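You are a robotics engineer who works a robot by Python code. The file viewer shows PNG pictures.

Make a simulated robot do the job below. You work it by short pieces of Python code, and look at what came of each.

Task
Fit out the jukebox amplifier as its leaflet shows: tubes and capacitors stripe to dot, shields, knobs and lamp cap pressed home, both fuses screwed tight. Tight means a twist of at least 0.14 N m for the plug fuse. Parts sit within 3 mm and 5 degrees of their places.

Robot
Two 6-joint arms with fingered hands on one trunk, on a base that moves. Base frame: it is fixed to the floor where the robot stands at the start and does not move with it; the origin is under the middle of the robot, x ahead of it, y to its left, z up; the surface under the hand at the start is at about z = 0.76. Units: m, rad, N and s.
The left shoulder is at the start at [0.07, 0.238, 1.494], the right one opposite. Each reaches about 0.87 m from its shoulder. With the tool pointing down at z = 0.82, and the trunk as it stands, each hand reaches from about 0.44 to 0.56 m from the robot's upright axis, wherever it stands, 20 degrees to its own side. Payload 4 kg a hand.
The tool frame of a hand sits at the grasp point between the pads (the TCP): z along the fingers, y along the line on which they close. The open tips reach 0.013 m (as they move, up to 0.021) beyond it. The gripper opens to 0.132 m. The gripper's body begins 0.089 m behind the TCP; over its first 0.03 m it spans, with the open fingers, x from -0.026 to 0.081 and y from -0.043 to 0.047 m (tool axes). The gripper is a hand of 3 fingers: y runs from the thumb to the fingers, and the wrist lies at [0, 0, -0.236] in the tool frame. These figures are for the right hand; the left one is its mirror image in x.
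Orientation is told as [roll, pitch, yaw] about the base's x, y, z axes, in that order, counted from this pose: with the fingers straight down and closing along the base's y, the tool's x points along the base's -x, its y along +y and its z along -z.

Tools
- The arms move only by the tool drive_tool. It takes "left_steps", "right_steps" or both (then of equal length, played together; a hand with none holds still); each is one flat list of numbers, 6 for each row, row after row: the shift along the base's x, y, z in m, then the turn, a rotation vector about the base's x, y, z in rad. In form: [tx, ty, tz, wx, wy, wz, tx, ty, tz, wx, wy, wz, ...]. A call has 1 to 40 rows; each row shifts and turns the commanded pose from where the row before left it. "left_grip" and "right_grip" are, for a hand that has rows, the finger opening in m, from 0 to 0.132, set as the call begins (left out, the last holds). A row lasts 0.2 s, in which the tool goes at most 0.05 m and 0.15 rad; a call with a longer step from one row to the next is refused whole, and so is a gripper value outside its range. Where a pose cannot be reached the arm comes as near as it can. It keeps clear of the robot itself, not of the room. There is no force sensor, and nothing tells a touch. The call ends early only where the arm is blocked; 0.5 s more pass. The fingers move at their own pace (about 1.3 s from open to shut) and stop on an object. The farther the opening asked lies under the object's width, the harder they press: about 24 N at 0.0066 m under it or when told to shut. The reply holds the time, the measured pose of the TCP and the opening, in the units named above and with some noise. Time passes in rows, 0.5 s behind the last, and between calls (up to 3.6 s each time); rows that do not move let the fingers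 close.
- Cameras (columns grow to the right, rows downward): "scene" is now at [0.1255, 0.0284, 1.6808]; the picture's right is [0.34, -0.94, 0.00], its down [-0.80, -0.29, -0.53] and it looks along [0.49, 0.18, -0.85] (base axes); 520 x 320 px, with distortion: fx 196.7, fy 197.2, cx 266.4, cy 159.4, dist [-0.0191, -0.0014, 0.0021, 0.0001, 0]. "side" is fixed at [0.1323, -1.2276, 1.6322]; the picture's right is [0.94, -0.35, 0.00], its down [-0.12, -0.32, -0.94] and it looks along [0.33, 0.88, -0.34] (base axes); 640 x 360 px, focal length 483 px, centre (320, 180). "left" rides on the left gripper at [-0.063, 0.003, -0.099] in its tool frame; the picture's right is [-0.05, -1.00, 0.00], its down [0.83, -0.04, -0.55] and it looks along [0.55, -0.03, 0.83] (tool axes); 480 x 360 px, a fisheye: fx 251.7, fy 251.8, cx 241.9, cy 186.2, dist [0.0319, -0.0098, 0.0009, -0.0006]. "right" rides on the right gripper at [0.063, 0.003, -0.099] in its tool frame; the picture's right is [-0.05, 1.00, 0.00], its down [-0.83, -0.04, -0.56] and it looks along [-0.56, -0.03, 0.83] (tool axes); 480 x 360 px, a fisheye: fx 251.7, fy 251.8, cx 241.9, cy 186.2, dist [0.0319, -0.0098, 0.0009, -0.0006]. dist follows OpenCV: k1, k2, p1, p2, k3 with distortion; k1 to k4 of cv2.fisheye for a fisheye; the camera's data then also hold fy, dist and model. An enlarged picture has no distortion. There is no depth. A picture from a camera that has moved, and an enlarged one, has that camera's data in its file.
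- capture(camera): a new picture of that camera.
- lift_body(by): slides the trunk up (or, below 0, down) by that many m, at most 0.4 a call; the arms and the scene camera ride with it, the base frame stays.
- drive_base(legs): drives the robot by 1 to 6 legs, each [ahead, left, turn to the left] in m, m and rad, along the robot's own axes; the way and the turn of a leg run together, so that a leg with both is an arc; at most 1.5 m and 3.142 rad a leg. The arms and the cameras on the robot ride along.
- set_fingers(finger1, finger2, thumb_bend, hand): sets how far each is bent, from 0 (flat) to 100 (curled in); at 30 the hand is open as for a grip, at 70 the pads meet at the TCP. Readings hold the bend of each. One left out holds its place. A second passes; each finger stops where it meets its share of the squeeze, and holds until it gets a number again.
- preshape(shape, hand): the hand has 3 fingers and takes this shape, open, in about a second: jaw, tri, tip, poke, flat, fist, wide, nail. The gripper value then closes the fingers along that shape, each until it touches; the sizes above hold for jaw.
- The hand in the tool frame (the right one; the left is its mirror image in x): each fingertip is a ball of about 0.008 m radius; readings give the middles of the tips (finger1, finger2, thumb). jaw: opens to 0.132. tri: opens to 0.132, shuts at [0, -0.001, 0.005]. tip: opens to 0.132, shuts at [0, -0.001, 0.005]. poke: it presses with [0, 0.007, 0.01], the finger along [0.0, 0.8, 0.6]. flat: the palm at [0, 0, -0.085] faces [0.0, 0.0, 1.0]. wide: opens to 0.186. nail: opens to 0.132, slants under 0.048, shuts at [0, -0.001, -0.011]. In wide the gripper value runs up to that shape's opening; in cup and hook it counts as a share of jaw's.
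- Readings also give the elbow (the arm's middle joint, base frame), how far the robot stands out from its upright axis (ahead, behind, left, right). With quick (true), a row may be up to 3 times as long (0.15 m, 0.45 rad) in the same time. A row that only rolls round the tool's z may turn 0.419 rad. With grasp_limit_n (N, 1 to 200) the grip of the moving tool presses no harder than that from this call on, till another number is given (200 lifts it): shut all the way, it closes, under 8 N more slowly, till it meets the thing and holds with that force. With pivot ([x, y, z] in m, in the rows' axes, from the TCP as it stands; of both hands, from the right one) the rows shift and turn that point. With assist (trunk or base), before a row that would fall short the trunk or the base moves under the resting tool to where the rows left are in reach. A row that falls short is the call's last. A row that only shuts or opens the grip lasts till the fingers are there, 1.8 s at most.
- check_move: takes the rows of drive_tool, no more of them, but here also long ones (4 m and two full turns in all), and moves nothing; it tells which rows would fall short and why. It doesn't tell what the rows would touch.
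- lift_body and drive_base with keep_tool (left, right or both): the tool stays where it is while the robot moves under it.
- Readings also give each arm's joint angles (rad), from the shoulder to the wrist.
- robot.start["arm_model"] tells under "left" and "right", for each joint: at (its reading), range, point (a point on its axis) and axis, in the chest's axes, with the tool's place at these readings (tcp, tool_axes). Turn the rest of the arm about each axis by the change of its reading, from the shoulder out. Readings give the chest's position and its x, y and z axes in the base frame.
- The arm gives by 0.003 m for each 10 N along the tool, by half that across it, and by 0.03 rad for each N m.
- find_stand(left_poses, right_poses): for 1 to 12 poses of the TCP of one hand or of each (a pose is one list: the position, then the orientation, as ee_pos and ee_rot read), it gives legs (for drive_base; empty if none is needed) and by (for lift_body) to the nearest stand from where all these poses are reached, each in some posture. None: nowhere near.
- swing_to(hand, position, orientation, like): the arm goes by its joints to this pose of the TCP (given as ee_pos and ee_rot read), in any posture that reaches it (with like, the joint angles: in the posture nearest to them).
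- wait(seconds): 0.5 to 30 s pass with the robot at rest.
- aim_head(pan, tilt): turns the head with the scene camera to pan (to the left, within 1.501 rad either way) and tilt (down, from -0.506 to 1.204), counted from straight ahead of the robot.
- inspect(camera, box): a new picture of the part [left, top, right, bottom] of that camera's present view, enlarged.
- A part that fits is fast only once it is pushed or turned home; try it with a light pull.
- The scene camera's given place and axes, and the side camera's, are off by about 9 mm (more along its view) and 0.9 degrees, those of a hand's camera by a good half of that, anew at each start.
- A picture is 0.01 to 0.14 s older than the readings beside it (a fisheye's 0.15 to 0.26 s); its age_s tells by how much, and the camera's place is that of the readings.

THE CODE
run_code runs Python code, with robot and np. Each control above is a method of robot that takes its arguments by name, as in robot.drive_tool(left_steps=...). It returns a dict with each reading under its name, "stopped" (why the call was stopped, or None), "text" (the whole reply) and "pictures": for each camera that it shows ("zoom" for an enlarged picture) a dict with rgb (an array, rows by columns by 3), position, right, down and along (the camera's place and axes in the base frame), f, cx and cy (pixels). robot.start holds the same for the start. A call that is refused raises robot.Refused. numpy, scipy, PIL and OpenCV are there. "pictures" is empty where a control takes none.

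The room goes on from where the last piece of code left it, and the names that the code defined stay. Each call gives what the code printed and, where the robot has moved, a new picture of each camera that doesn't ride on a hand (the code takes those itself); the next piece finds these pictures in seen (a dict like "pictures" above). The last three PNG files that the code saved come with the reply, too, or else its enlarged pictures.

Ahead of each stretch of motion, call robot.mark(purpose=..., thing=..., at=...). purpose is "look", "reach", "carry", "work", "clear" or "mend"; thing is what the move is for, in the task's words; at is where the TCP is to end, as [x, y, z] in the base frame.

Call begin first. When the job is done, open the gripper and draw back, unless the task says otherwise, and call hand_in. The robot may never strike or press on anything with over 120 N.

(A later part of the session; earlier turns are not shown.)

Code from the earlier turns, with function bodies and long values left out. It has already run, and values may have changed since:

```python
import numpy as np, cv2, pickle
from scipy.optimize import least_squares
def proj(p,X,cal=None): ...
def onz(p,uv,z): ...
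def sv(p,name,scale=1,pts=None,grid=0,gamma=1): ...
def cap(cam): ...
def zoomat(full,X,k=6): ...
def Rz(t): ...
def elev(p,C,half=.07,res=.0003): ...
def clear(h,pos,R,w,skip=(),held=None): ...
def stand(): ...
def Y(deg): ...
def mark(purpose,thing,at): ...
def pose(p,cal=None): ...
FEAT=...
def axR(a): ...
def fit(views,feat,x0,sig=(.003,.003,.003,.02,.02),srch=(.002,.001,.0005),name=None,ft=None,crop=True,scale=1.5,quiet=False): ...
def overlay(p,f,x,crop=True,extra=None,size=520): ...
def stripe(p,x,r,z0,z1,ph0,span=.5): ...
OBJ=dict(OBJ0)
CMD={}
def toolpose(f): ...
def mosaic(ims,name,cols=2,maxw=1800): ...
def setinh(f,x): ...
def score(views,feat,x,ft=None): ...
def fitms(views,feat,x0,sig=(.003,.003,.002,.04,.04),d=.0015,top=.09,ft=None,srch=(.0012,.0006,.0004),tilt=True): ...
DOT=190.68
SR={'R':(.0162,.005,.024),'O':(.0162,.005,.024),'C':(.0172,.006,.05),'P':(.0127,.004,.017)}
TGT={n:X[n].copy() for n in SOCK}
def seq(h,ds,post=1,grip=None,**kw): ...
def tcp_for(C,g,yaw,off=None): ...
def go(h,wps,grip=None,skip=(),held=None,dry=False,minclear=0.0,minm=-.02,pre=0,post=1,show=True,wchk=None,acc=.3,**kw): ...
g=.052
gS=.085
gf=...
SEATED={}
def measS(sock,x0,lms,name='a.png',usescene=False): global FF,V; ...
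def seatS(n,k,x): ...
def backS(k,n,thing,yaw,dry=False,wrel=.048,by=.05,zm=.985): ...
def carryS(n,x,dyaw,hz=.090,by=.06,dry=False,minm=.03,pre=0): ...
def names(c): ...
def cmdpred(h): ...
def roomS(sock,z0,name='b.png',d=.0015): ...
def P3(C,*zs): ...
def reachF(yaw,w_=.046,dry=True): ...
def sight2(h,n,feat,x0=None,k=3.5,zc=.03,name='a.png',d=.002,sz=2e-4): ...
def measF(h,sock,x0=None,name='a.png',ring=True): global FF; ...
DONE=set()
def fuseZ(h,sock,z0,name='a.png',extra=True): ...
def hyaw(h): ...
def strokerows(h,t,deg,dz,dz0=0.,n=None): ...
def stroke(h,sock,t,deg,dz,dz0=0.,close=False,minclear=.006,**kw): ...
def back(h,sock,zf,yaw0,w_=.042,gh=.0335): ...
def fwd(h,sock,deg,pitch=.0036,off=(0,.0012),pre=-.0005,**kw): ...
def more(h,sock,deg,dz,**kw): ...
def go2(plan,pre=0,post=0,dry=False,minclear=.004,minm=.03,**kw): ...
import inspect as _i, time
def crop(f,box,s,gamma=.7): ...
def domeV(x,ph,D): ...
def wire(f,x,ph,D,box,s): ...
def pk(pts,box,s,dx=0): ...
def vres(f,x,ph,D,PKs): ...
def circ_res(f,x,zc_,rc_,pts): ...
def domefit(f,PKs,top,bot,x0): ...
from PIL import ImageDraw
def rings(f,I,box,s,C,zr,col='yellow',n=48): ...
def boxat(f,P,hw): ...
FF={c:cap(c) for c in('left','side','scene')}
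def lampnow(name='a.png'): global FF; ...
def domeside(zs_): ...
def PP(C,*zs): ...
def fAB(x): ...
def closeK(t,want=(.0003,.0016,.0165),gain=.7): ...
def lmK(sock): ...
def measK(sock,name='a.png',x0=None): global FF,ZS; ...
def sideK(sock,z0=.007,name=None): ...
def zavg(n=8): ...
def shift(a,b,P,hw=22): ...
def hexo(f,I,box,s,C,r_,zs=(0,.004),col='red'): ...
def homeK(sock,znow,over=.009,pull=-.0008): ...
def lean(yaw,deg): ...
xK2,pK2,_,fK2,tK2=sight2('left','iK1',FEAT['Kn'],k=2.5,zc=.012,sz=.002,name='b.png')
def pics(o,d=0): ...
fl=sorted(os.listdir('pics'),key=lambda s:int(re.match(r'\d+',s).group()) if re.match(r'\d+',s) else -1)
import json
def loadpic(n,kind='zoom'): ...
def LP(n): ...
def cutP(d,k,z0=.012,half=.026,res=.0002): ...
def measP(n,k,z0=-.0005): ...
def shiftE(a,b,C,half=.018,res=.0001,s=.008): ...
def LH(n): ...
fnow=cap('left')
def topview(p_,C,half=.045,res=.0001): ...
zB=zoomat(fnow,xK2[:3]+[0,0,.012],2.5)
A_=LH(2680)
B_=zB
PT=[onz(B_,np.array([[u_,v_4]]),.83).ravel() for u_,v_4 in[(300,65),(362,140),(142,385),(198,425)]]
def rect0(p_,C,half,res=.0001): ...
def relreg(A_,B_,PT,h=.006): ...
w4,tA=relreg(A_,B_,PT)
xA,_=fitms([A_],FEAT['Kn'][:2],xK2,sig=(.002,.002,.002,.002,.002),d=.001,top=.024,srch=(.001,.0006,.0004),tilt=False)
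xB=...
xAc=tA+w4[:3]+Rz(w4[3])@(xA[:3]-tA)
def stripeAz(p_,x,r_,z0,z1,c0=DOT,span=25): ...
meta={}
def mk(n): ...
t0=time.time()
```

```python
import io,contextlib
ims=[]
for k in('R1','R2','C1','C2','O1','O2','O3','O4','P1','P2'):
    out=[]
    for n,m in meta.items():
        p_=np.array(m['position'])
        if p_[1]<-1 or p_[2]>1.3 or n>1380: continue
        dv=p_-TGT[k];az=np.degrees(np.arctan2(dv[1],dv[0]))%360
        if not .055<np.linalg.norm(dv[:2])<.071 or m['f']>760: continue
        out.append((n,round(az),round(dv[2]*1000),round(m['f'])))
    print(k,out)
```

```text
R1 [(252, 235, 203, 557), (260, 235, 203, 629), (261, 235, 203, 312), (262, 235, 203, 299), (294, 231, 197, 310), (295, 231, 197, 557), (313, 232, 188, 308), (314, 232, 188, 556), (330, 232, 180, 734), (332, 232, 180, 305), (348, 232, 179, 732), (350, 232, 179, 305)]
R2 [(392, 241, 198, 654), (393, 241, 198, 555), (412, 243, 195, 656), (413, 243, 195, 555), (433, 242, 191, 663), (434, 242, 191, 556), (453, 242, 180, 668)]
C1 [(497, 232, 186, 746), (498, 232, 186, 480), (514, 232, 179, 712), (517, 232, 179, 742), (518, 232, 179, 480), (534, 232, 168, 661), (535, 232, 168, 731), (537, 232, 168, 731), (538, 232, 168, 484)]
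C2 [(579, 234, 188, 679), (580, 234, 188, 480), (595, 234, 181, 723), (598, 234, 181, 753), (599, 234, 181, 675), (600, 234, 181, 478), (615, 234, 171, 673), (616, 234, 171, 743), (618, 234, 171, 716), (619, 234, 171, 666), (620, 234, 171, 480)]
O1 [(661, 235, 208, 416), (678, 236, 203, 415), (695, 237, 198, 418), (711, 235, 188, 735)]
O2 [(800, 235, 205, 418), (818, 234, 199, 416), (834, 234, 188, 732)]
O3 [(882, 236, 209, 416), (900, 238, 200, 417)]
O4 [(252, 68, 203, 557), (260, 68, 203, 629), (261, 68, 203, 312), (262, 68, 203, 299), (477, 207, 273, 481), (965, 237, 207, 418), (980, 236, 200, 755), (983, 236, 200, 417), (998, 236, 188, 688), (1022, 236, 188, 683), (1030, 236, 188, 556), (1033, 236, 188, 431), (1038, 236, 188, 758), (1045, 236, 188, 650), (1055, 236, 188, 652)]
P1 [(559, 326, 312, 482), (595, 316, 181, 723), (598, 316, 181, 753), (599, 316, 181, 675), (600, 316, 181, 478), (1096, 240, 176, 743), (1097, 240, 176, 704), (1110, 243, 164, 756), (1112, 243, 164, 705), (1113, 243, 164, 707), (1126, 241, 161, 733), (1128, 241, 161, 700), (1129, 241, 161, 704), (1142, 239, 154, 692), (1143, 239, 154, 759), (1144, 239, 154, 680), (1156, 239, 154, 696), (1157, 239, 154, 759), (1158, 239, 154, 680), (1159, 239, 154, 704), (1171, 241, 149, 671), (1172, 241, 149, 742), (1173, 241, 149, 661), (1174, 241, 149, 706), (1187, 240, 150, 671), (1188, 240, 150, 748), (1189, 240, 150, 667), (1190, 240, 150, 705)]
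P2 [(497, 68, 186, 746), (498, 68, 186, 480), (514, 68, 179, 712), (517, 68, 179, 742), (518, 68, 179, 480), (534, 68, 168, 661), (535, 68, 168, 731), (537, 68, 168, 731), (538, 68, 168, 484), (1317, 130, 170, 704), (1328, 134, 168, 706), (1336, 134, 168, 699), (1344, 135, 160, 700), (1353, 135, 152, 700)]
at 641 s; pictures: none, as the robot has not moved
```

```python
allm={int(s[:-10]):json.load(open('pics/'+s)) for s in fl if s.endswith('zoom.json')}
def stripeC(p_,x,r_,z0,z1):
    a=np.radians(np.arange(DOT-28,DOT+28,.2));zz=np.linspace(z0,z1,15)
    P=x[:3]+np.stack([np.outer(np.ones(15),r_*np.cos(a)),np.outer(np.ones(15),r_*np.sin(a)),np.outer(zz,np.ones(len(a)))],-1)
    uv=proj(p_,P.reshape(-1,3)).reshape(15,len(a),2).astype(np.float32);im=cv2.remap(p_['rgb'],uv[...,0],uv[...,1],cv2.INTER_CUBIC).astype(float)[...,1].mean(0)
    w=np.clip(im-(np.median(im)+.3*(im.max()-np.median(im))),0,None);return np.degrees((w*a).sum()/w.sum()),im.max()-np.median(im),np.degrees(np.sqrt((w*a**2).sum()/w.sum()-((w*a).sum()/w.sum())**2))
start={'O1':730,'O2':850,'O3':935,'O4':1040,'P1':1200,'P3':1295,'P2':1352};ims=[]
for k in start:
    out=[];ty=k[0];shown=0
    for n,m in allm.items():
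        p_=np.array(m['position'])
        if n<start[k] or p_[2]<1.3 or p_[1]<-1 or m['f']<1000 or (ty=='P' and n>1500): continue
        dv=p_-TGT[k];az=np.degrees(np.arctan2(dv[1],dv[0]))%360
        if abs(az-DOT)>40: continue
        v3=TGT[k]+[0,0,.01]-p_;uu=m['cx']+m['f']*(v3@m['right'])/(v3@m['along']);vv=m['cy']+m['f']*(v3@m['down'])/(v3@m['along'])
        if not(30<uu<490 and 30<vv<290) or len(out)>=14: continue
        d=loadpic('%03d'%n);d['cam']='scene'
        with contextlib.redirect_stdout(io.StringIO()):
            x,_=fitms([d],FEAT[ty][:3] if ty=='P' else FEAT[ty][:2],np.r_[TGT[k]-[0,0,.0005],0,0],sig=(.003,.003,1e-4,1e-4,1e-4),tilt=False,d=.0015,srch=(.0012,.0007,.0005))
        a,c,wd=stripeC(d,x,*SR[ty])
        if c>25 and wd<4.5 and np.linalg.norm(x[:2]-TGT[k][:2])<.003:
            out.append((n,round(az),round(a,1)))
            if shown<2: shown+=1;b=boxat(d,x[:3]+[0,0,.015],35);I=rings(d,crop(d,b,4,.7),b,4,x,[(0,SR[ty][0]-.0003)],n=16);ImageDraw.Draw(I).text((30,30),'%s %d'%(k,n),fill='yellow');ims.append(I)
    print(k,out)
mosaic(ims,'a.png',6)
```

```text
O1 [(791, 169, np.float64(192.4)), (792, 169, np.float64(192.4)), (793, 169, np.float64(192.4)), (802, 169, np.float64(192.6)), (809, 169, np.float64(192.3)), (810, 169, np.float64(192.6)), (811, 169, np.float64(192.5)), (820, 169, np.float64(192.5)), (827, 169, np.float64(192.4)), (828, 169, np.float64(192.6)), (829, 169, np.float64(192.6)), (837, 169, np.float64(192.4)), (866, 217, np.float64(191.7)), (874, 217, np.float64(191.6))]
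O2 [(866, 211, np.float64(191.2)), (873, 210, np.float64(191.0)), (874, 210, np.float64(191.1)), (876, 210, np.float64(191.0)), (884, 210, np.float64(191.0)), (891, 210, np.float64(191.0)), (892, 210, np.float64(190.9)), (894, 210, np.float64(190.9)), (902, 210, np.float64(191.0)), (909, 211, np.float64(190.9)), (910, 211, np.float64(191.0)), (912, 211, np.float64(191.0)), (919, 211, np.float64(191.1)), (949, 220, np.float64(191.3))]
O3 [(949, 213, np.float64(209.5)), (956, 214, np.float64(190.7)), (958, 214, np.float64(190.6)), (967, 214, np.float64(190.7)), (974, 214, np.float64(190.8)), (976, 214, np.float64(190.6)), (985, 214, np.float64(190.8)), (992, 214, np.float64(190.7)), (994, 214, np.float64(190.7)), (1002, 214, np.float64(190.7)), (1019, 214, np.float64(190.7)), (1021, 214, np.float64(190.5)), (1029, 214, np.float64(190.7)), (1037, 214, np.float64(190.7))]
O4 [(1040, 206, np.float64(192.1)), (1044, 206, np.float64(191.8)), (1047, 206, np.float64(192.1)), (1050, 206, np.float64(192.0)), (1054, 206, np.float64(191.9)), (1090, 202, np.float64(192.2)), (1091, 202, np.float64(192.0)), (1099, 202, np.float64(192.1)), (1106, 202, np.float64(192.3)), (1107, 202, np.float64(192.2)), (1115, 202, np.float64(192.2)), (1122, 202, np.float64(192.4)), (1123, 202, np.float64(192.2)), (1131, 202, np.float64(192.1))]
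P1 [(1262, 194, np.float64(194.4)), (1319, 194, np.float64(191.6)), (1330, 194, np.float64(191.4)), (1338, 194, np.float64(191.2)), (1346, 194, np.float64(191.4)), (1355, 194, np.float64(191.6)), (1439, 196, np.float64(191.1)), (1440, 196, np.float64(191.5)), (1442, 196, np.float64(191.4)), (1443, 196, np.float64(191.2)), (1444, 196, np.float64(191.4)), (1445, 196, np.float64(191.4)), (1446, 196, np.float64(191.5)), (1449, 196, np.float64(191.6))]
P3 [(1319, 181, np.float64(192.6)), (1330, 181, np.float64(192.8)), (1338, 181, np.float64(192.8)), (1346, 181, np.float64(192.7)), (1355, 181, np.float64(192.5))]
P2 [(1355, 187, np.float64(191.1)), (1439, 185, np.float64(191.3)), (1440, 185, np.float64(191.8)), (1441, 185, np.float64(191.6)), (1443, 185, np.float64(191.6)), (1445, 185, np.float64(191.3)), (1446, 185, np.float64(191.3))]
at 641 s; pictures: a.png
```

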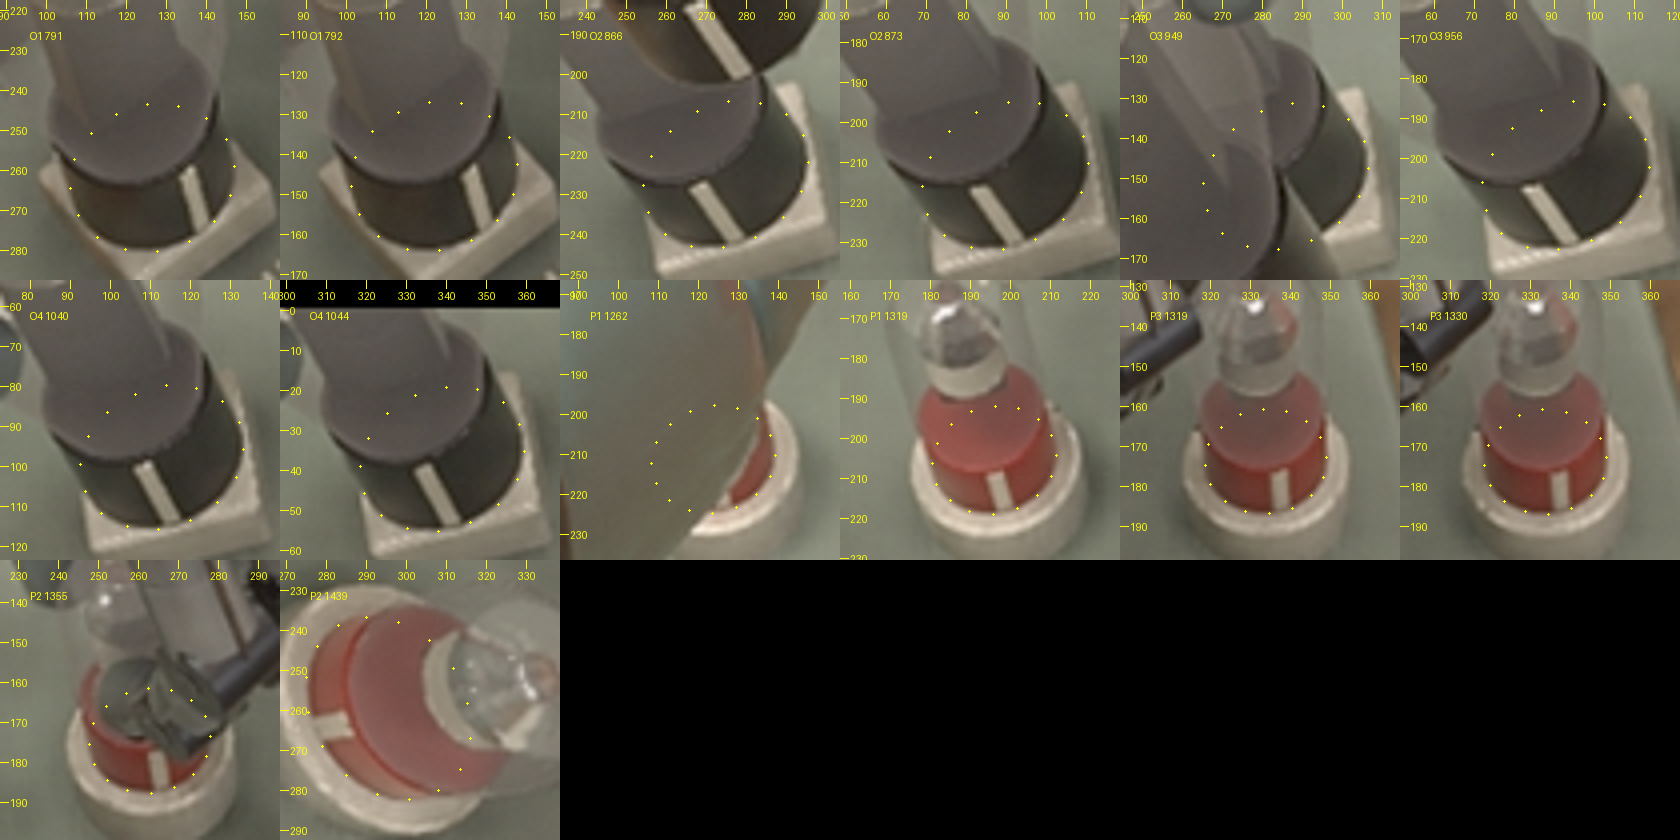

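```python
SEATED['K1']=TGT['K1']+[.0001,0,.0076];OBJ['iK1']=('K',SEATED['K1'])
s_now=stand();print(gS,g,OBJ['iS3'],OBJ['iP3'],OBJ['iP1'],TGT['C1'],TGT['C2'])
for k in('3','1'):
    S_,P_='S'+k,'P'+k;print('--',k)
    for yaw in range(-250,-39,15):
        a=clear('left',tcp_for(SEATED[S_],.080,yaw,(.0003,.001)),Y(yaw),.052,('i'+S_,'i'+P_,'s'+P_))
        a2=clear('left',tcp_for(SEATED[S_],.072,yaw,(.0003,.001)),Y(yaw),.032,('i'+S_,'i'+P_,'s'+P_))
        b=clear('left',tcp_for(TGT[P_],.051,yaw,(.0003,.002)),Y(yaw),.038,('i'+S_,'i'+P_,'s'+P_))
        b2=clear('left',tcp_for(TGT[P_],.044,yaw,(.0003,.002)),Y(yaw),.02,('i'+S_,'i'+P_,'s'+P_))
        print(yaw,'shield %.0f%s %.0f%s   tube %.0f%s %.0f%s'%(a[0]*1e3,a[1],a2[0]*1e3,a2[1],b[0]*1e3,b[1],b2[0]*1e3,b2[1]))
    print(ARM['left'].solve(s_now,np.array([TGT[S_]+[0,0,z_] for z_ in(.06,.08,.13,.17,.185)]),Y(-130))[1].round(2))
for sp in([.52,-.25],[.53,-.27],[.445,.02],[.46,-.04]):
    print(sp,ARM['left'].solve(s_now,np.array([np.r_[sp,z_] for z_ in(.84,.91,.95,1.0)]),Y(-130))[1].round(2).tolist())
```

```text
0.085 0.052 ('S', array([ 0.5478, -0.1521,  0.83  ])) ('P', array([ 0.5478, -0.1521,  0.8464])) ('P', array([ 0.5265, -0.0401,  0.8464])) [0.602  0.018  0.8464] [ 0.6132 -0.041   0.8464]
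-- 3
-250 shield 0tr2 2tr2   tube -2tr2 0tr2
-235 shield 3tr2 5tr2   tube 1tr2 2tr2
-220 shield 8tr2 10tr2   tube 6tr2 7tr2
-205 shield 5iS2 5iS2   tube 4iS2 4iS2
-190 shield -6iS2 -4iS2   tube -7iS2 -7iS2
-175 shield -10iS2 -9iS2   tube -12iS2 -10iS2
-160 shield -9iS2 -8iS2   tube -11iS2 -10iS2
-145 shield -3iS2 -1iS2   tube -4iS2 -4iS2
-130 shield 6tr2 7tr2   tube 5tr2 7tr2
-115 shield 2tr2 3tr2   tube 1tr2 3tr2
-100 shield 0tr2 2tr2   tube -0tr2 1tr2
-85 shield 1tr2 3tr2   tube 0tr2 2tr2
-70 shield 0tr2 2tr2   tube -0tr2 1tr2
-55 shield -0tr2 2tr2   tube -0tr2 1tr2
-40 shield 2tr2 3iS2   tube 2tr2 3iS2
[[0.54 0.68 0.6  2.43 0.74]
 [0.51 0.73 0.53 2.4  0.71]
 [0.45 0.6  0.37 2.3  0.68]
 [0.38 0.35 0.24 2.18 0.73]
 [0.33 0.2  0.2  2.13 0.79]]
-- 1
-250 shield 20iC2 19iS2   tube 14iO4 7iO4
-235 shield 14iS2 12iS2   tube 13iS2 12iS2
-220 shield 4iS2 3iS2   tube 3iS2 3iS2
-205 shield -6iS2 -5iS2   tube -7iS2 -6iS2
-190 shield -10iS2 -9iS2   tube -10iS2 -10iS2
-175 shield -16iO4 -16iO4   tube -19iO4 -17iO4
-160 shield -14iO4 -14iO4   tube -17iO4 -15iO4
-145 shield -10iS2 -9iS2   tube -10iS2 -10iS2
-130 shield -4iS2 -4iS2   tube -5iS2 -5iS2
-115 shield 6iS2 5iS2   tube 5iS2 5iS2
-100 shield 15iC2 14iS2   tube 14iS2 13iS2
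-85 shield 16iC2 18iC2   tube 15iC2 16iC2
-70 shield 15iC2 17iC2   tube 14iC2 15iC2
-55 shield 15iO4 14iO4   tube 15iO4 14iO4
-40 shield 5iO4 4iO4   tube 4iO4 4iO4
[[ 0.18  0.75  0.48  2.49  0.71]
 [ 0.13  0.7   0.41  2.48  0.72]
 [-0.01  0.39  0.24  2.46  0.69]
 [-0.26 -0.54  0.11  2.65  0.54]
 [-0.25 -1.14  0.06  2.65  0.59]]
[0.52, -0.25] [[0.89, 0.39, 0.94, 2.64, 0.69], [0.84, 0.46, 0.68, 2.58, 0.49], [0.83, 0.52, 0.55, 2.53, 0.38], [0.83, 0.6, 0.4, 2.45, 0.26]]
[0.53, -0.27] [[0.96, 0.4, 1.0, 2.63, 0.68], [0.91, 0.47, 0.74, 2.57, 0.48], [0.9, 0.52, 0.61, 2.52, 0.37], [0.9, 0.6, 0.47, 2.44, 0.25]]
[0.445, 0.02] [[0.13, 0.34, 0.62, 2.75, 0.57], [-0.02, 0.42, 0.35, 2.74, 0.69], [-0.11, 0.49, 0.2, 2.75, 0.74], [-0.23, 0.65, 0.03, 2.76, 0.79]]
[0.46, -0.04] [[0.28, 0.36, 0.62, 2.72, 0.72], [0.15, 0.45, 0.35, 2.69, 0.85], [0.09, 0.54, 0.21, 2.67, 0.79], [0.0, 0.73, 0.04, 2.63, 0.73]]
at 641 s; pictures: none, as the robot has not moved
```

```python
res=[]
for yaw in range(-140,-121,2):
    a=clear('left',tcp_for(SEATED['S3'],.085,yaw,(.0003,.001)),Y(yaw),.05,('iS3','iP3','sP3'));b=clear('left',tcp_for(TGT['P3'],.053,yaw,(.0003,.002)),Y(yaw),.034,('iS3','iP3','sP3'));print(yaw,'%.1f%s %.1f%s'%(a[0]*1e3,a[1],b[0]*1e3,b[1]),end='; ');res.append((min(a[0],b[0]),yaw))
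yawS=max(res)[1];print(yawS)
tgS=tcp_for(SEATED['S3'],.085,yawS,(.0003,.001));p0=CMD['left'][0]
wS=[(p0+[0,0,.035],None,.1,.008),(np.array([.445,-.075,.95]),None,.2,.03),(tgS+[-.02,.01,.04],Y(yawS),.2,.015),(tgS+[0,0,.03],None,.1)]
pp,ro=go('left',wS,grip=.05,skip=('sK1','iK1','chassis'),dry=True)
mark('clear','knob',p0+[0,0,.035])
seq('left',[((0,0,0),2)],post=0,grip=.05)
mark('mend','shield',tgS)
go('left',wS,skip=('sK1','iK1','chassis'),minclear=.006,post=2,minm=.05)
xS,pS,RS_,fS,tS=sight2('left','iS3',FEAT['S'][2:],x0=SEATED['S3'],k=2.5,zc=.08,name='b.png')
ims=[sideK(k)[1] for k in('K1','K2','K3')];mosaic(ims,'a.png',3)
```

```text
-140 1.9iS2 -0.0iS2; -138 3.2iS2 1.4iS2; -136 4.5iS2 2.8iS2; -134 5.8iS2 4.3iS2; -132 7.1iS2 5.8iS2; -130 8.4tr2 6.9tr2; -128 7.8tr2 6.3tr2; -126 7.2tr2 5.6tr2; -124 6.7tr2 5.0tr2; -122 6.2tr2 4.5tr2; -130
rows 10 margins [0.17 0.28 0.23 2.33 0.63 1.92] clear 8.1 mm iK2 row 0
t 642.3 left [ 0.4363 -0.0323  0.8514] [  -0.11   -0.17 -123.82] w 0.0507 q [-0.92  0.13  0.    1.95  0.09 -1.03  0.89] stand [ 0.1602  0.0189 -1.424   1.4928]
   tips [[-0.0119, 0.0334, 0.0052], [0.0122, 0.0342, 0.0047], [0.0005, -0.034, 0.0038]] [55.0, 55.0, 55.0]
   moved mm [-1.4  1.4 -1. ] err [-0.2  1.  -1.7] rot [-0.08  0.19  0.18]
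rows 10 margins [0.17 0.28 0.24 2.33 0.62 1.92] clear 8.0 mm iK2 row 0
t 644.8 left [ 0.5471 -0.1511  0.9453] [  -0.11   -0.17 -129.6 ] w 0.0507 q [-0.7   0.71  0.    2.1   0.55 -1.31  1.09] stand [ 0.1602  0.0188 -1.424   1.4929]
   tips [[-0.0119, 0.0334, 0.0052], [0.0122, 0.0342, 0.0047], [0.0005, -0.034, 0.0038]] [55.0, 55.0, 55.0]
   err mm [ 0.3  0.6 -0.3] rot deg [-0.06  0.2   0.4 ]
fit [ 0.5478 -0.1527  0.8307] tilt deg [ 0. -0.] sd [0.1  0.12 0.18] [0.01 0.01] [('left', 24, 0.88)]
part in tool [ -0.01   0.52 115.89] tool [ 0.5477 -0.1523  0.9466] cmd [ 0.5468 -0.1517  0.9456]
K1 side: base at mm [0.11 0.   7.53] score 22.2
K2 side: base at mm [ 0.15 -0.    7.57] score 22.4
K3 side: base at mm [ 0.17 -0.    7.64] score 22.2
at 645 s; pictures: scene, side, b.png, a.png
```

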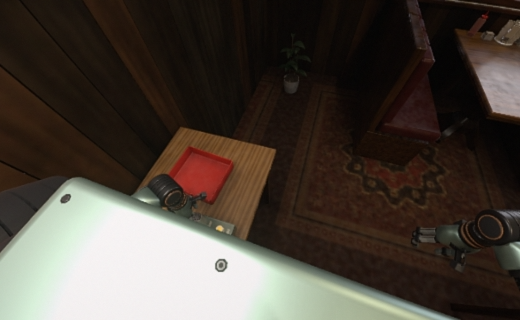

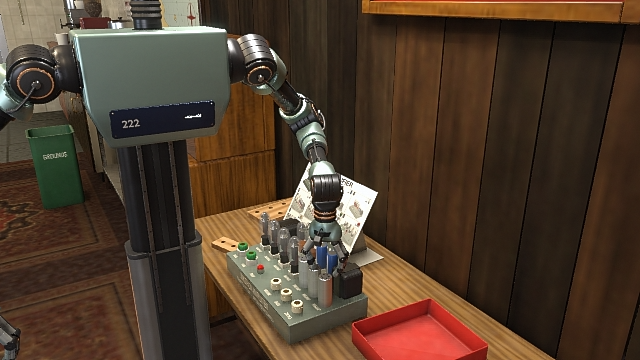

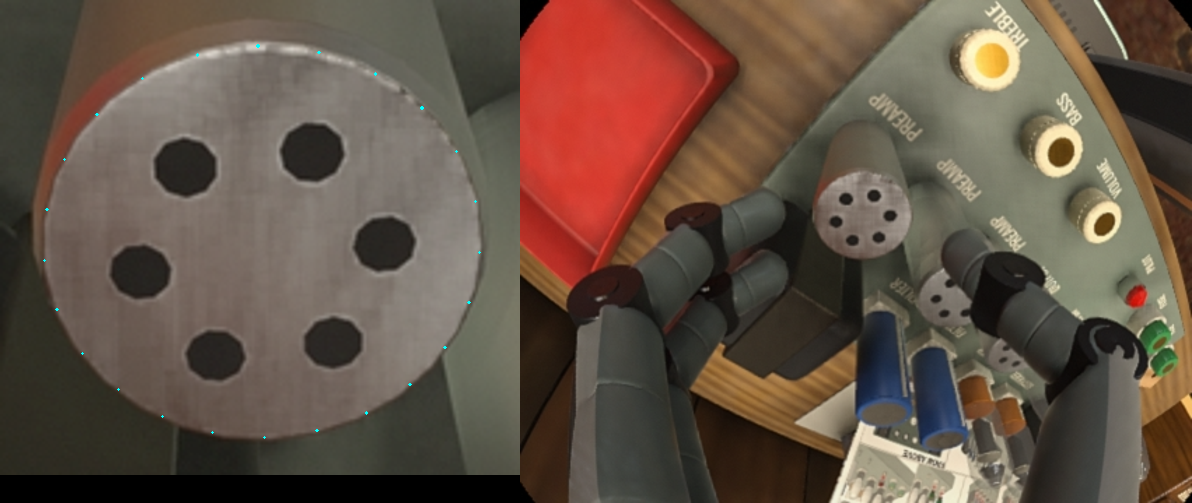

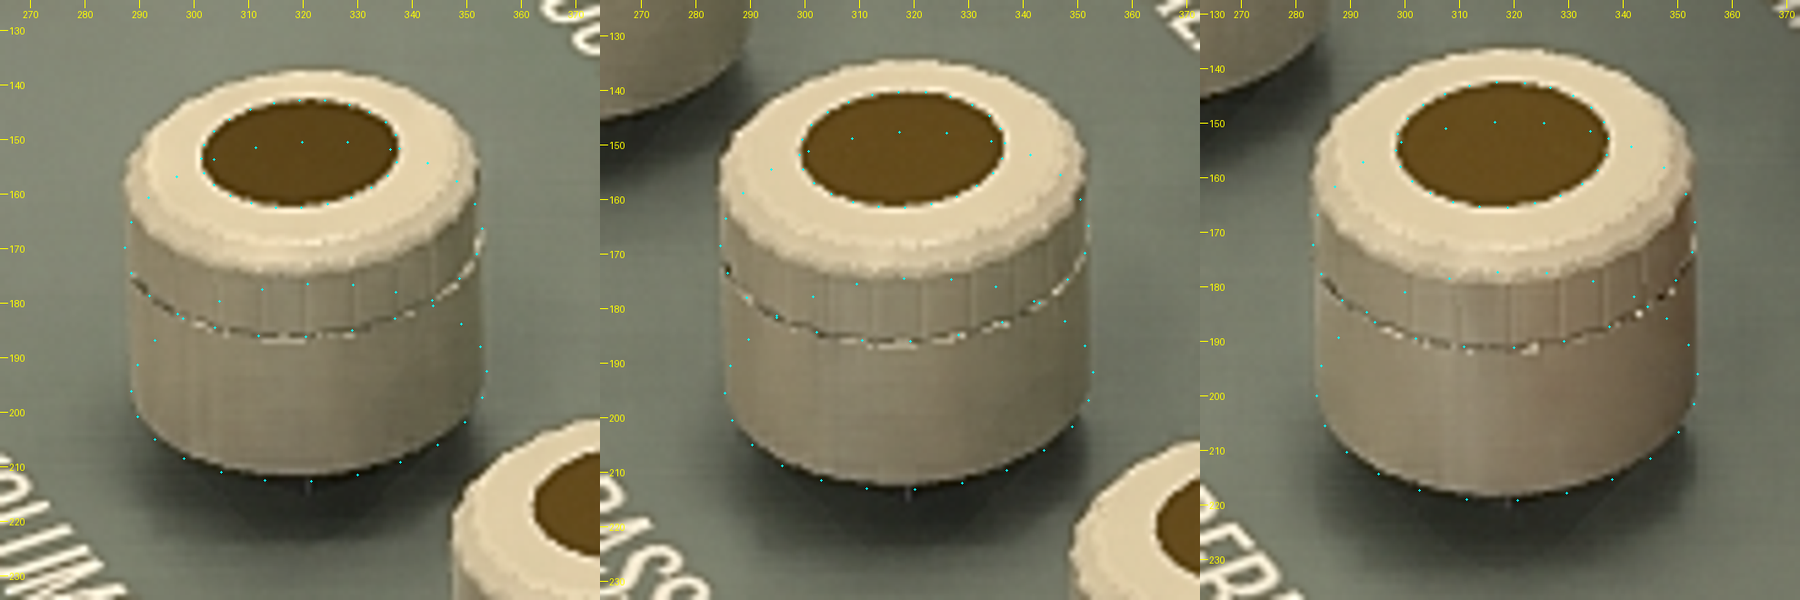

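```python
def sideS(k,z0=.0006,d=None,pr=True):
    z=zoomat(cap('side'),TGT[k]+[0,0,.045],6) if d is None else d;x0=np.r_[TGT[k]+[0,0,z0],0,0]
    xt,_=fit([z],FEAT['S'][2:],x0,sig=(.001,.00005,.002,1e-4,1e-4),srch=(.001,.0005,.0003),quiet=True)
    lo=[FEAT['S'][0],('s',.003,.02,.019,.019)];xb,_=fit([z],lo,x0,sig=(.001,.00005,.002,1e-4,1e-4),srch=(.001,.0005,.0003),quiet=True)
    if pr: print(k,'top',((xt[:3]-TGT[k])*1000).round(2)[[0,2]],round(score([z],FEAT['S'][2:],xt),1),'foot',((xb[:3]-TGT[k])*1000).round(2)[[0,2]],round(score([z],lo,xb),1))
    return xt,xb,z
SREF={k:sideS(k) for k in('S1','S2','S3')}
want=np.array([.0003,.0008,.085]);d=CMD['left'][1]@(tS-want)*[.7,.7,1]
go('left',[(CMD['left'][0]+d,None,.06)],skip=('iS3','iP3','sP3'),minclear=.005,post=2,minm=.05)
xS,pS,RS_,fS,tS=sight2('left','iS3',FEAT['S'][2:],x0=SEATED['S3'],k=2,zc=.08,name='b.png',sz=.002)
zs0=zoomat(cap('side'),TGT['S3']+[0,0,.12],6)
```

```text
S1 top [0.33 0.88] 10.6 foot [0.11 0.93] 24.6
S2 top [0.1  0.83] 14.9 foot [0.02 0.95] 33.3
S3 top [0.05 0.91] 19.2 foot [-0.13  1.12] 42.1
rows 4 margins [0.47 0.67 0.41 2.33 0.67 1.94] clear 8.1 mm tr2 row 4
t 646.1 left [ 0.547  -0.1535  0.9136] [   0.     -0.17 -129.6 ] w 0.0507 q [-0.65  0.59  0.    2.    0.48 -1.3   0.98] stand [ 0.1603  0.0188 -1.424   1.4928]
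   tips [[-0.0119, 0.0334, 0.0052], [0.0122, 0.0342, 0.0047], [0.0005, -0.034, 0.0038]] [55.0, 55.0, 55.0]
   err mm [ 0.5 -1.8 -1.1] rot deg [-0.13  0.11  0.4 ]
fit [ 0.5476 -0.152   0.8311] tilt deg [-0. -0.] sd [0.19 0.2  0.33] [0.01 0.01] [('left', 23, 0.87)]
part in tool [ 1.39  0.06 83.91] tool [ 0.5468 -0.153   0.915 ] cmd [ 0.5465 -0.1517  0.9147]
at 646 s; pictures: scene, side, b.png
```

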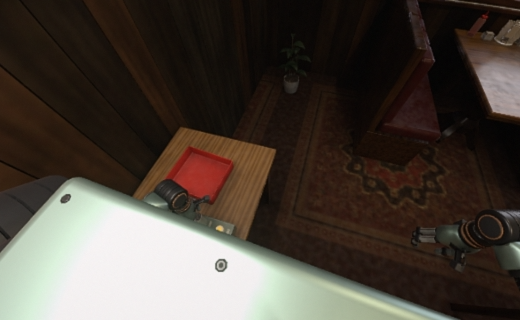

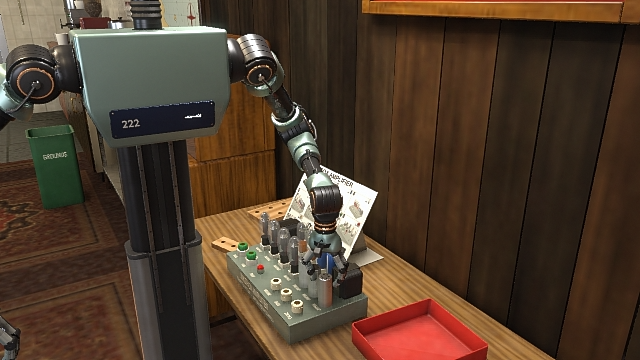

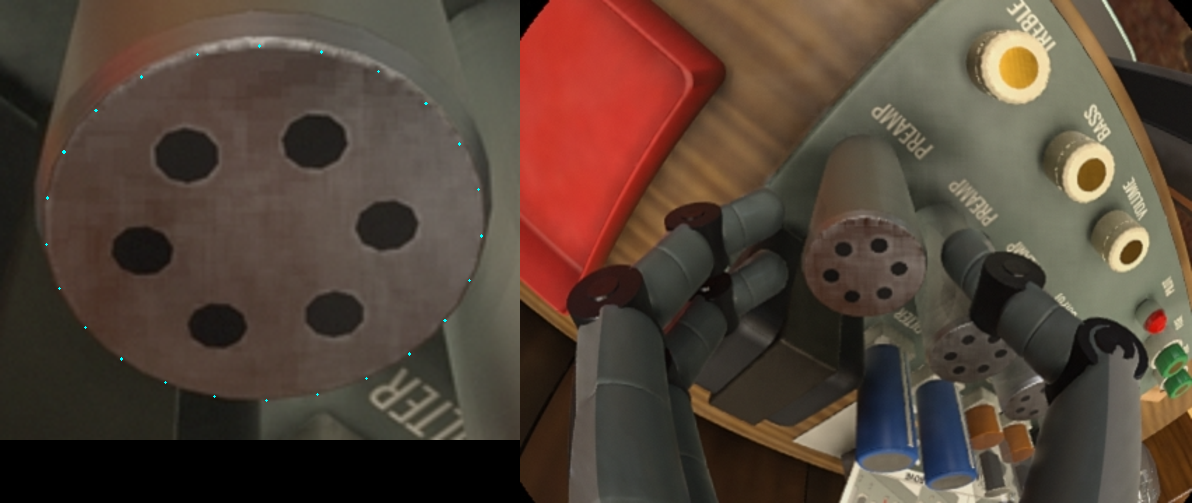

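```python
d=CMD['left'][1]@np.r_[.7*(tS[:2]-want[:2]),0]
seq('left',[(d,1),((0,0,0),4)],post=0,grip=0.0)
_=sideS('S3')
def inhS(x0,name='a.png',cams=('side',)):
    global FF
    FF={c:cap(c) for c in('left',)+cams};f=FF['left'];z=zoomat(f,x0[:3]+[0,0,.055],1.8)
    xh,ims=fitms([z],FEAT['S'],x0,sig=(.002,.002,.002,.025,.025),d=.001,srch=(.0012,.0007,.0004));setinh(f,xh)
    zs_=zoomat(FF['side'],xh[:3]+[0,0,.03],6);lo=[FEAT['S'][0],('s',.003,.05,.019,.019)]
    xs_,i2=fit([zs_],lo,xh,sig=(.002,.0001,.002,1e-4,.02),srch=(.0015,.0008,.0004),quiet=True)
    print('hand',((xh[:3]-TGT['S3'])*1000).round(2),np.degrees(xh[3:]).round(2),'side',((xs_[:3]-TGT['S3'])*1000).round(2),np.degrees(xs_[3:]).round(2))
    C=TGT['S3']+[0,0,min(.06,max(.02,xh[2]-.83))]
    mosaic(ims+[overlay(zs_,lo,xs_,size=400),sv(elev(zs_,C,.045,.00018),None,1,gamma=.8)],name,3);return xh,xs_
seq('left',[((0,0,.008),3),((0,0,.012),2)],post=1)
xh,xs_=inhS(np.r_[TGT['S3']+[0,0,.0215],0,0])
```

```text
t 648.5 left [ 0.5466 -0.1533  0.9141] [   0.     -0.17 -129.6 ] w 0.0324 q [-0.65  0.59  0.    2.    0.48 -1.29  0.98] stand [ 0.1602  0.0188 -1.424   1.4922]
   tips [[-0.0127, 0.0219, 0.0045], [0.0121, 0.0232, 0.0048], [-0.0003, -0.0239, 0.0035]] [62.0, 61.0, 60.0]
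   moved mm [-0.4  0.2  0.5] err [-0.  -2.5 -0.6] rot [-0.13  0.11  0.4 ]
S3 top [0.06 0.9 ] 19.0 foot [-0.1   1.16] 41.8
t 650.0 left [ 0.546  -0.1506  0.936 ] [  -0.11   -0.17 -129.49] w 0.0324 q [-0.68  0.67  0.    2.08  0.52 -1.31  1.05] stand [ 0.1603  0.0188 -1.424   1.4922]
   tips [[-0.0127, 0.0219, 0.0045], [0.0121, 0.0232, 0.0048], [-0.0003, -0.0239, 0.0035]] [62.0, 61.0, 60.0]
   moved mm [-0.6  2.7 21.9] err [-0.6  0.2  1.3] rot [-0.06  0.2   0.51]
fit [ 0.5458 -0.1509  0.8544] tilt deg [0.19 0.39] sd [0.11 0.12 0.28] [0.12 0.13] [('left', 63, 0.87)]
in hand [ 0.01  0.21 82.91] [-0.06  0.32]
hand [-1.93  1.21 24.45] [0.19 0.39] side [-0.72  1.21 23.75] [0.19 0.51]
at 650 s; pictures: scene, side, a.png
```

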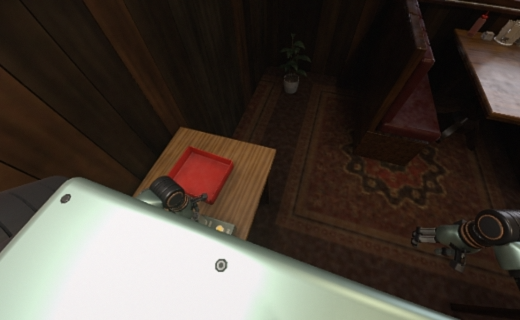

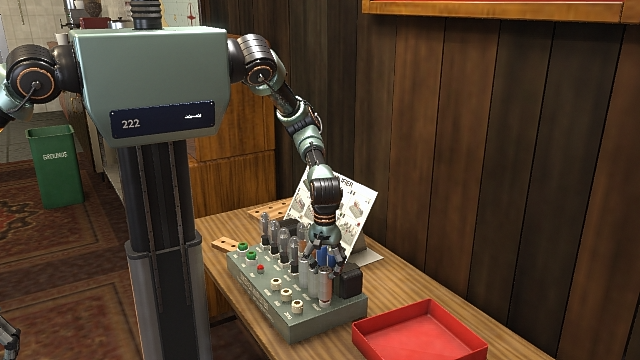

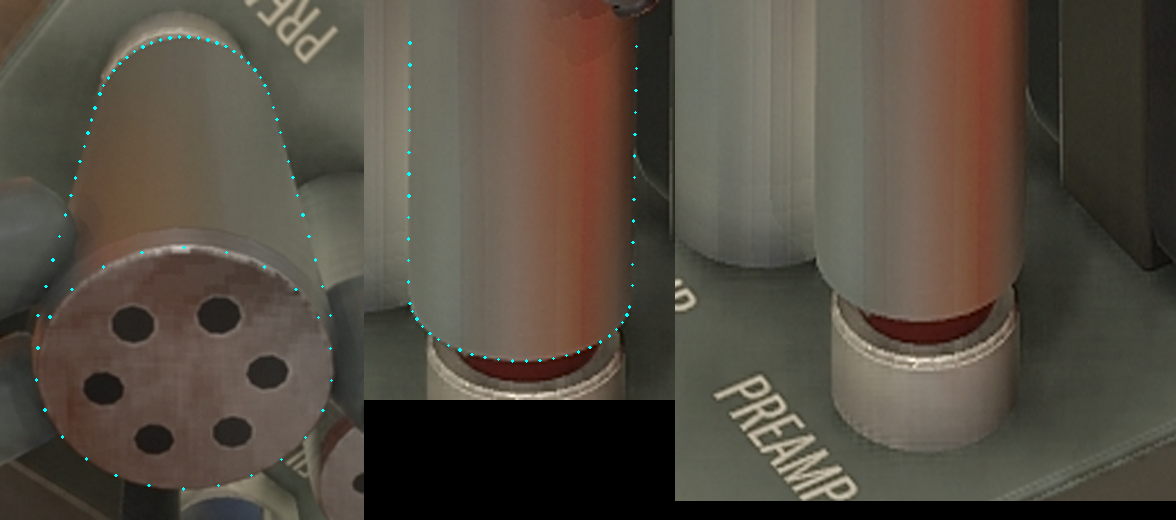

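```python
OBJ['shM']=('S',np.array([.535,-.255,.7595]));OBJ.pop('iS3');DONE.discard('S3')
p0=CMD['left'][0];HS=('S',.0829-.008);top=p0+[.0007,-.0007,.092-.0237];spot=np.r_[OBJ['shM'][1][:2],.8422]
wM=[(p0+[.0007,-.0007,.012],None,.06,.004),(top+[0,0,.006],None,.1,.006),(np.r_[spot[:2]+[0,.01],top[2]],None,.18,.03),(spot+[0,0,.02],None,.18,.005),(spot,None,.04)]
pp,ro=go('left',wM,skip=('shM','iP3','sP3','table'),held=HS,dry=True)
print([(round(np.linalg.norm(q_[:2]-p0[:2])*1000,1),round((q_[2]-p0[2]+.0237)*1000)) for q_ in pp[:12]])
mark('mend','shield',spot)
go('left',wM,skip=('shM','iP3','sP3','table'),held=HS,minclear=.008,minm=.05,post=2)
zs_=zoomat(cap('side'),OBJ['shM'][1]+[0,0,.045],6);lo=[FEAT['S'][0],('s',.003,.05,.019,.019)]
x0=cmdpred('left');xs_,i2=fit([zs_],lo,x0,sig=(.002,.0001,.002,1e-4,.02),srch=(.0015,.0008,.0004),quiet=True);print(x0,xs_)
def sideP(k,pr=True):
    d=zoomat(cap('side'),TGT[k]+[0,0,.03],6)
    x,_=fit([d],FEAT['P'][:3],np.r_[TGT[k]-[0,0,.0006],0,0],sig=(.001,.00005,.002,1e-4,1e-4),srch=(.001,.0005,.0003),quiet=True)
    print(k,'base',((x[:3]-TGT[k])*1000).round(2)[[0,2]]);return d
dP0=sideP('P3');print('tip since it was first let go',shiftE(LP(1354),dP0,TGT['P3']+[0,0,.060],half=.007,s=.003))
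mosaic([overlay(zs_,lo,xs_,size=500),sv(elev(dP0,TGT['P3']+[0,0,.03],.05,.0002),None,1,gamma=.8)],'a.png',2)
```

```text
rows 15 margins [0.39 0.34 0.23 2.16 0.34 1.66] clear 14.8 mm chassis row 0
[(np.float64(0.0), 24), (np.float64(0.5), 30), (np.float64(1.0), 43), (np.float64(1.0), 63), (np.float64(1.0), 83), (np.float64(8.4), 98), (np.float64(37.8), 96), (np.float64(73.6), 93), (np.float64(96.3), 68), (np.float64(99.1), 32), (np.float64(101.7), -4), (np.float64(103.6), -32)]
rows 15 margins [0.39 0.34 0.23 2.16 0.34 1.66] clear 14.8 mm chassis row 0
t 653.5 left [ 0.5345 -0.2543  0.8419] [   0.     -0.17 -129.6 ] w 0.0316 q [-0.24  0.27  0.    1.56  0.27 -1.32  0.73] stand [ 0.1603  0.0188 -1.424   1.4929]
   tips [[-0.0127, 0.0219, 0.0045], [0.0121, 0.0232, 0.0048], [-0.0003, -0.0239, 0.0035]] [62.0, 61.0, 60.0]
   err mm [-0.5  0.7 -0.3] rot deg [-0.13  0.11  0.4 ]
[ 0.5352 -0.2551  0.7593  0.0044  0.0035] [ 0.5353 -0.2551  0.7614  0.0044  0.0046]
P3 base [ 0.44 -0.94]
tip since it was first let go (np.float64(-3.0), np.float64(-3.0), 0.189)
at 654 s; pictures: scene, side, a.png
```

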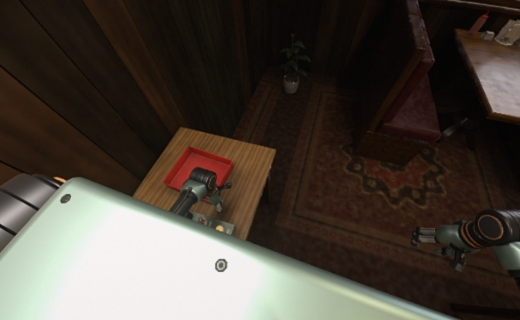

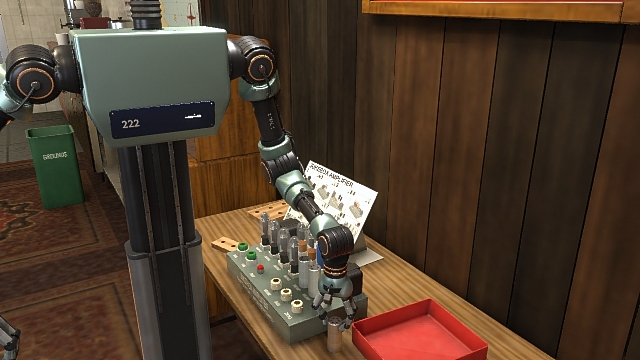

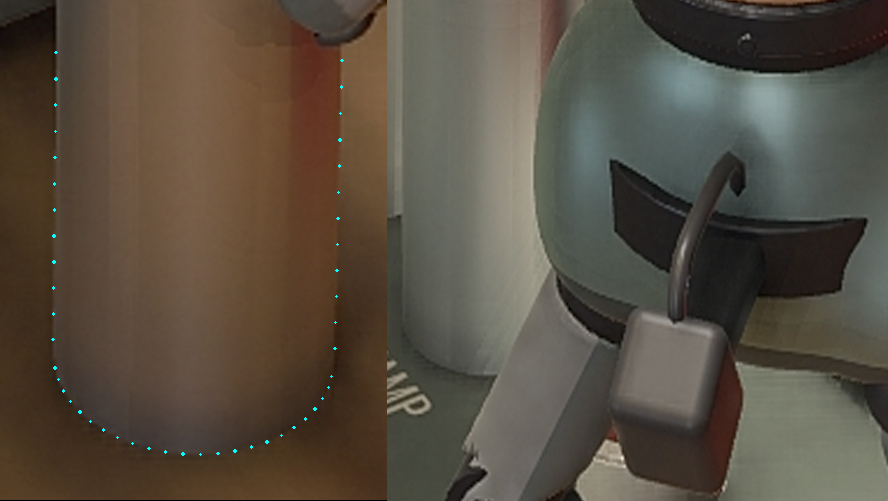

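```python
mark('clear','shield',CMD['left'][0]+[0,0,.035])
seq('left',[((0,0,-.001),1),((0,0,0),1)],post=0)
seq('left',[((0,0,0),2)],post=0,grip=.05)
p0=CMD['left'][0];tgP=tcp_for(TGT['P3'],.053,-130,(.0003,.002))
mark('mend','preamp tube',tgP)
go('left',[(p0+[0,0,.03],None,.12,.008),(np.array([.538,-.22,.94]),None,.18,.025),(tgP+[0,0,.042],None,.12)],skip=('shM','table'),minclear=.008,minm=.05,post=2)
xP,pP,RP_,fP,tP=sight2('left','iP3',FEAT['P'],x0=TGT['P3']-[0,0,.0006],k=3.5,zc=.03,name='b.png')
dP0=sideP('P3');print('tip since it was first let go',shiftE(LP(1354),dP0,TGT['P3']+[0,0,.060],half=.007,s=.003))
zs_=zoomat(cap('side'),OBJ['shM'][1]+[0,0,.045],6);xm_,i2=fitms([zs_],FEAT['S'],np.r_[OBJ['shM'][1],0,0],sig=(.003,.003,1e-4,1e-4,1e-4),tilt=False,d=.002)
mosaic([overlay(zs_,FEAT['S'],xm_,size=500),sv(elev(dP0,TGT['P3']+[0,0,.03],.05,.0002),None,1,gamma=.8)],'a.png',2)
```

```text
t 654.0 left [ 0.5349 -0.2546  0.8418] [  -0.11   -0.06 -129.6 ] w 0.0316 q [-0.24  0.27  0.    1.56  0.27 -1.32  0.73] stand [ 0.1603  0.0189 -1.424   1.4929]
   tips [[-0.0127, 0.0219, 0.0045], [0.0121, 0.0232, 0.0048], [-0.0003, -0.0239, 0.0035]] [62.0, 61.0, 60.0]
   moved mm [ 0.4 -0.3 -0.1] err [-0.1  0.4  0.6] rot [0.03 0.12 0.4 ]
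t 655.4 left [ 0.5358 -0.2554  0.8411] [  -0.11   -0.06 -129.6 ] w 0.0504 q [-0.24  0.27  0.    1.55  0.27 -1.31  0.73] stand [ 0.1603  0.0188 -1.424   1.4928]
   tips [[-0.0126, 0.0327, 0.0049], [0.0117, 0.0327, 0.005], [0.0009, -0.0338, 0.0048]] [55.0, 55.0, 54.0]
   moved mm [ 0.9 -0.8 -0.7] err [ 0.8 -0.4 -0.1] rot [0.03 0.12 0.4 ]
rows 9 margins [0.47 0.42 0.42 2.35 0.5  1.96] clear 16.5 mm iS2 row 9
t 657.7 left [ 0.5461 -0.1512  0.9418] [   0.     -0.17 -129.6 ] w 0.0504 q [-0.69  0.69  0.    2.1   0.53 -1.31  1.07] stand [ 0.1603  0.0188 -1.424   1.4928]
   tips [[-0.0126, 0.0327, 0.0049], [0.0117, 0.0327, 0.005], [0.0009, -0.0338, 0.0048]] [55.0, 55.0, 54.0]
   err mm [ 0.1 -0.2  0.4] rot deg [-0.13  0.11  0.4 ]
fit [ 0.5469 -0.1526  0.8459] tilt deg [0. 0.] sd [0.05 0.06 0.17] [0.01 0.01] [('left', 151, 0.66)]
part in tool [-0.83  1.73 96.32] tool [ 0.5463 -0.1509  0.9423] cmd [ 0.546  -0.151   0.9414]
P3 base [-0.01 -0.86]
tip since it was first let go (np.float64(0.0), np.float64(-0.1), 0.889)
fit [ 0.5364 -0.2535  0.7595] tilt deg [ 0. -0.] sd [0.09 0.16 0.1 ] [0.01 0.01] [('side', 72, 0.97)]
at 658 s; pictures: scene, side, b.png, a.png
```

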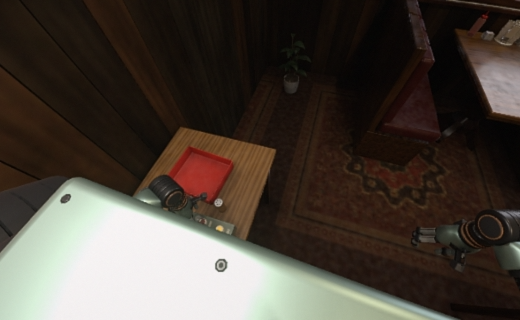

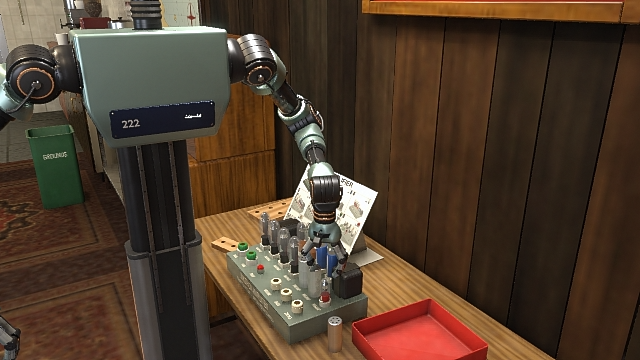

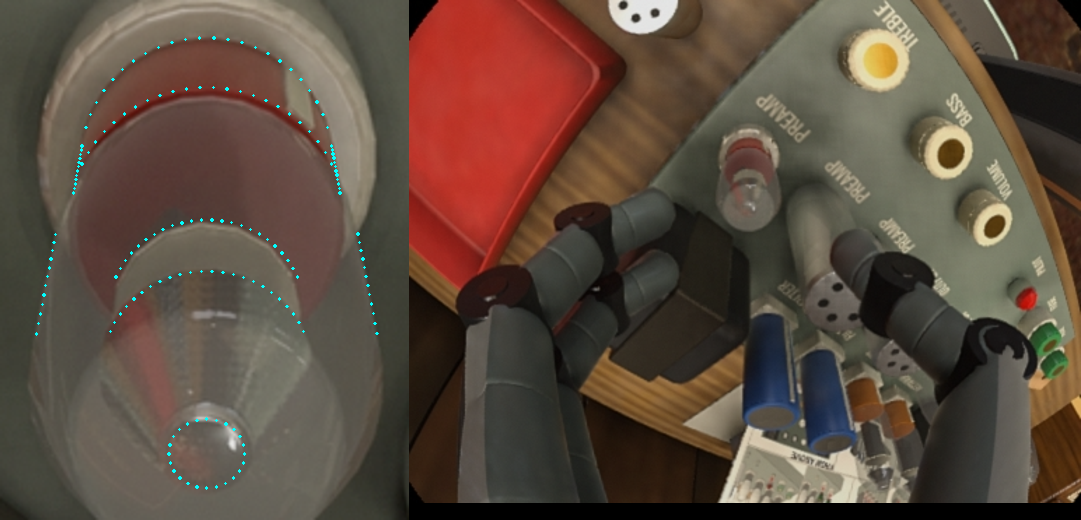

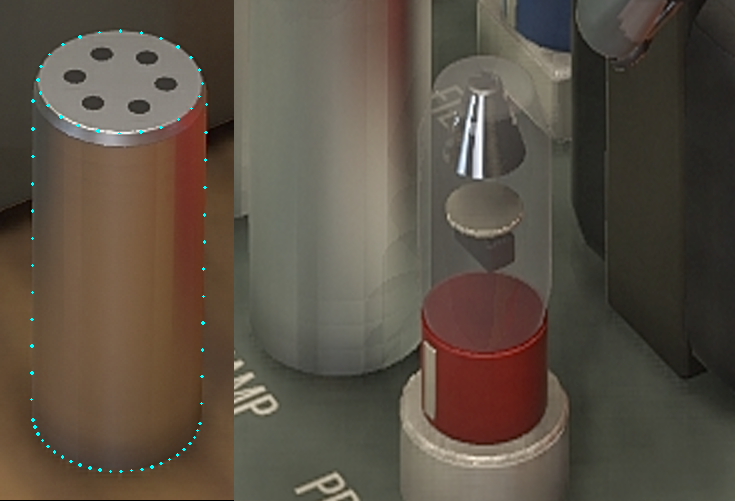

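```python
wantP=np.array([.0003,.002,.0535]);d=CMD['left'][1]@(tP-wantP)*[.6,.6,1];p0=CMD['left'][0]
go('left',[(p0+d*[1,1,.3],None,.06,.005),(p0+d,None,.06)],grip=.034,skip=('iP3','sP3'),minclear=.005,post=2,minm=.05,wchk=.036)
xP,pP,RP_,fP,tP=sight2('left','iP3',FEAT['P'],x0=TGT['P3']-[0,0,.0006],k=3,zc=.03,name='b.png',sz=.001)
def tipP(k,ref):
    d=sideP(k);print('   tip',shiftE(ref,d,TGT[k]+[0,0,.060],half=.007,s=.004),'plate',shiftE(ref,d,TGT[k]+[0,0,.036],half=.006,s=.003));return d
dP1=tipP('P3',dP0)
d=CMD['left'][1]@np.r_[.6*(tP[:2]-wantP[:2]),0]
seq('left',[(d,1),((0,0,0),5)],post=0,grip=0.0,grasp_limit_n=3)
dP2=tipP('P3',dP1)
mosaic([sv(elev(d_,TGT['P3']+[0,0,.04],.045,.00018),None,1,gamma=.8) for d_ in(dP1,dP2)],'a.png',2)
```

```text
rows 5 margins [0.47 0.69 0.42 2.35 0.68 1.96] clear 6.9 mm tr2 row 5
t 659.2 left [ 0.5458 -0.1522  0.8985] [   0.     -0.17 -129.6 ] w 0.0326 q [-0.63  0.54  0.    1.95  0.45 -1.28  0.93] stand [ 0.1603  0.0188 -1.424   1.4916]
   tips [[-0.0121, 0.0254, 0.0065], [0.0118, 0.0246, 0.0052], [0.0001, -0.0259, 0.0044]] [60.0, 60.0, 60.0]
   err mm [ 0.3 -0.8 -0.1] rot deg [-0.13  0.11  0.4 ]
fit [ 0.5467 -0.1533  0.8469] tilt deg [0. 0.] sd [0.06 0.08 0.2 ] [0.01 0.01] [('left', 141, 0.79)]
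part in tool [-0.15  0.97 52.08] tool [ 0.5461 -0.1526  0.899 ] cmd [ 0.5455 -0.1514  0.8986]
P3 base [-0.05 -0.8 ]
   tip (np.float64(0.0), np.float64(-0.0), 0.983) plate (np.float64(0.0), np.float64(-0.0), 0.979)
t 661.0 left [ 0.5446 -0.1517  0.899 ] [   0.     -0.17 -129.6 ] w 0.0196 q [-0.63  0.54  0.    1.95  0.45 -1.27  0.93] stand [ 0.1603  0.0188 -1.424   1.4916]
   tips [[-0.0122, 0.0168, 0.0058], [0.0122, 0.0193, 0.0056], [-0.0002, -0.0181, 0.0039]] [64.0, 63.0, 64.0]
   moved mm [-1.2  0.5  0.5] err [-0.2 -0.4  0.4] rot [-0.13  0.11  0.4 ]
P3 base [-0.38 -0.22]
   tip (np.float64(-0.9), np.float64(0.7), 0.94) plate (np.float64(-1.0), np.float64(0.7), 0.848)
at 661 s; pictures: scene, side, b.png, a.png
```

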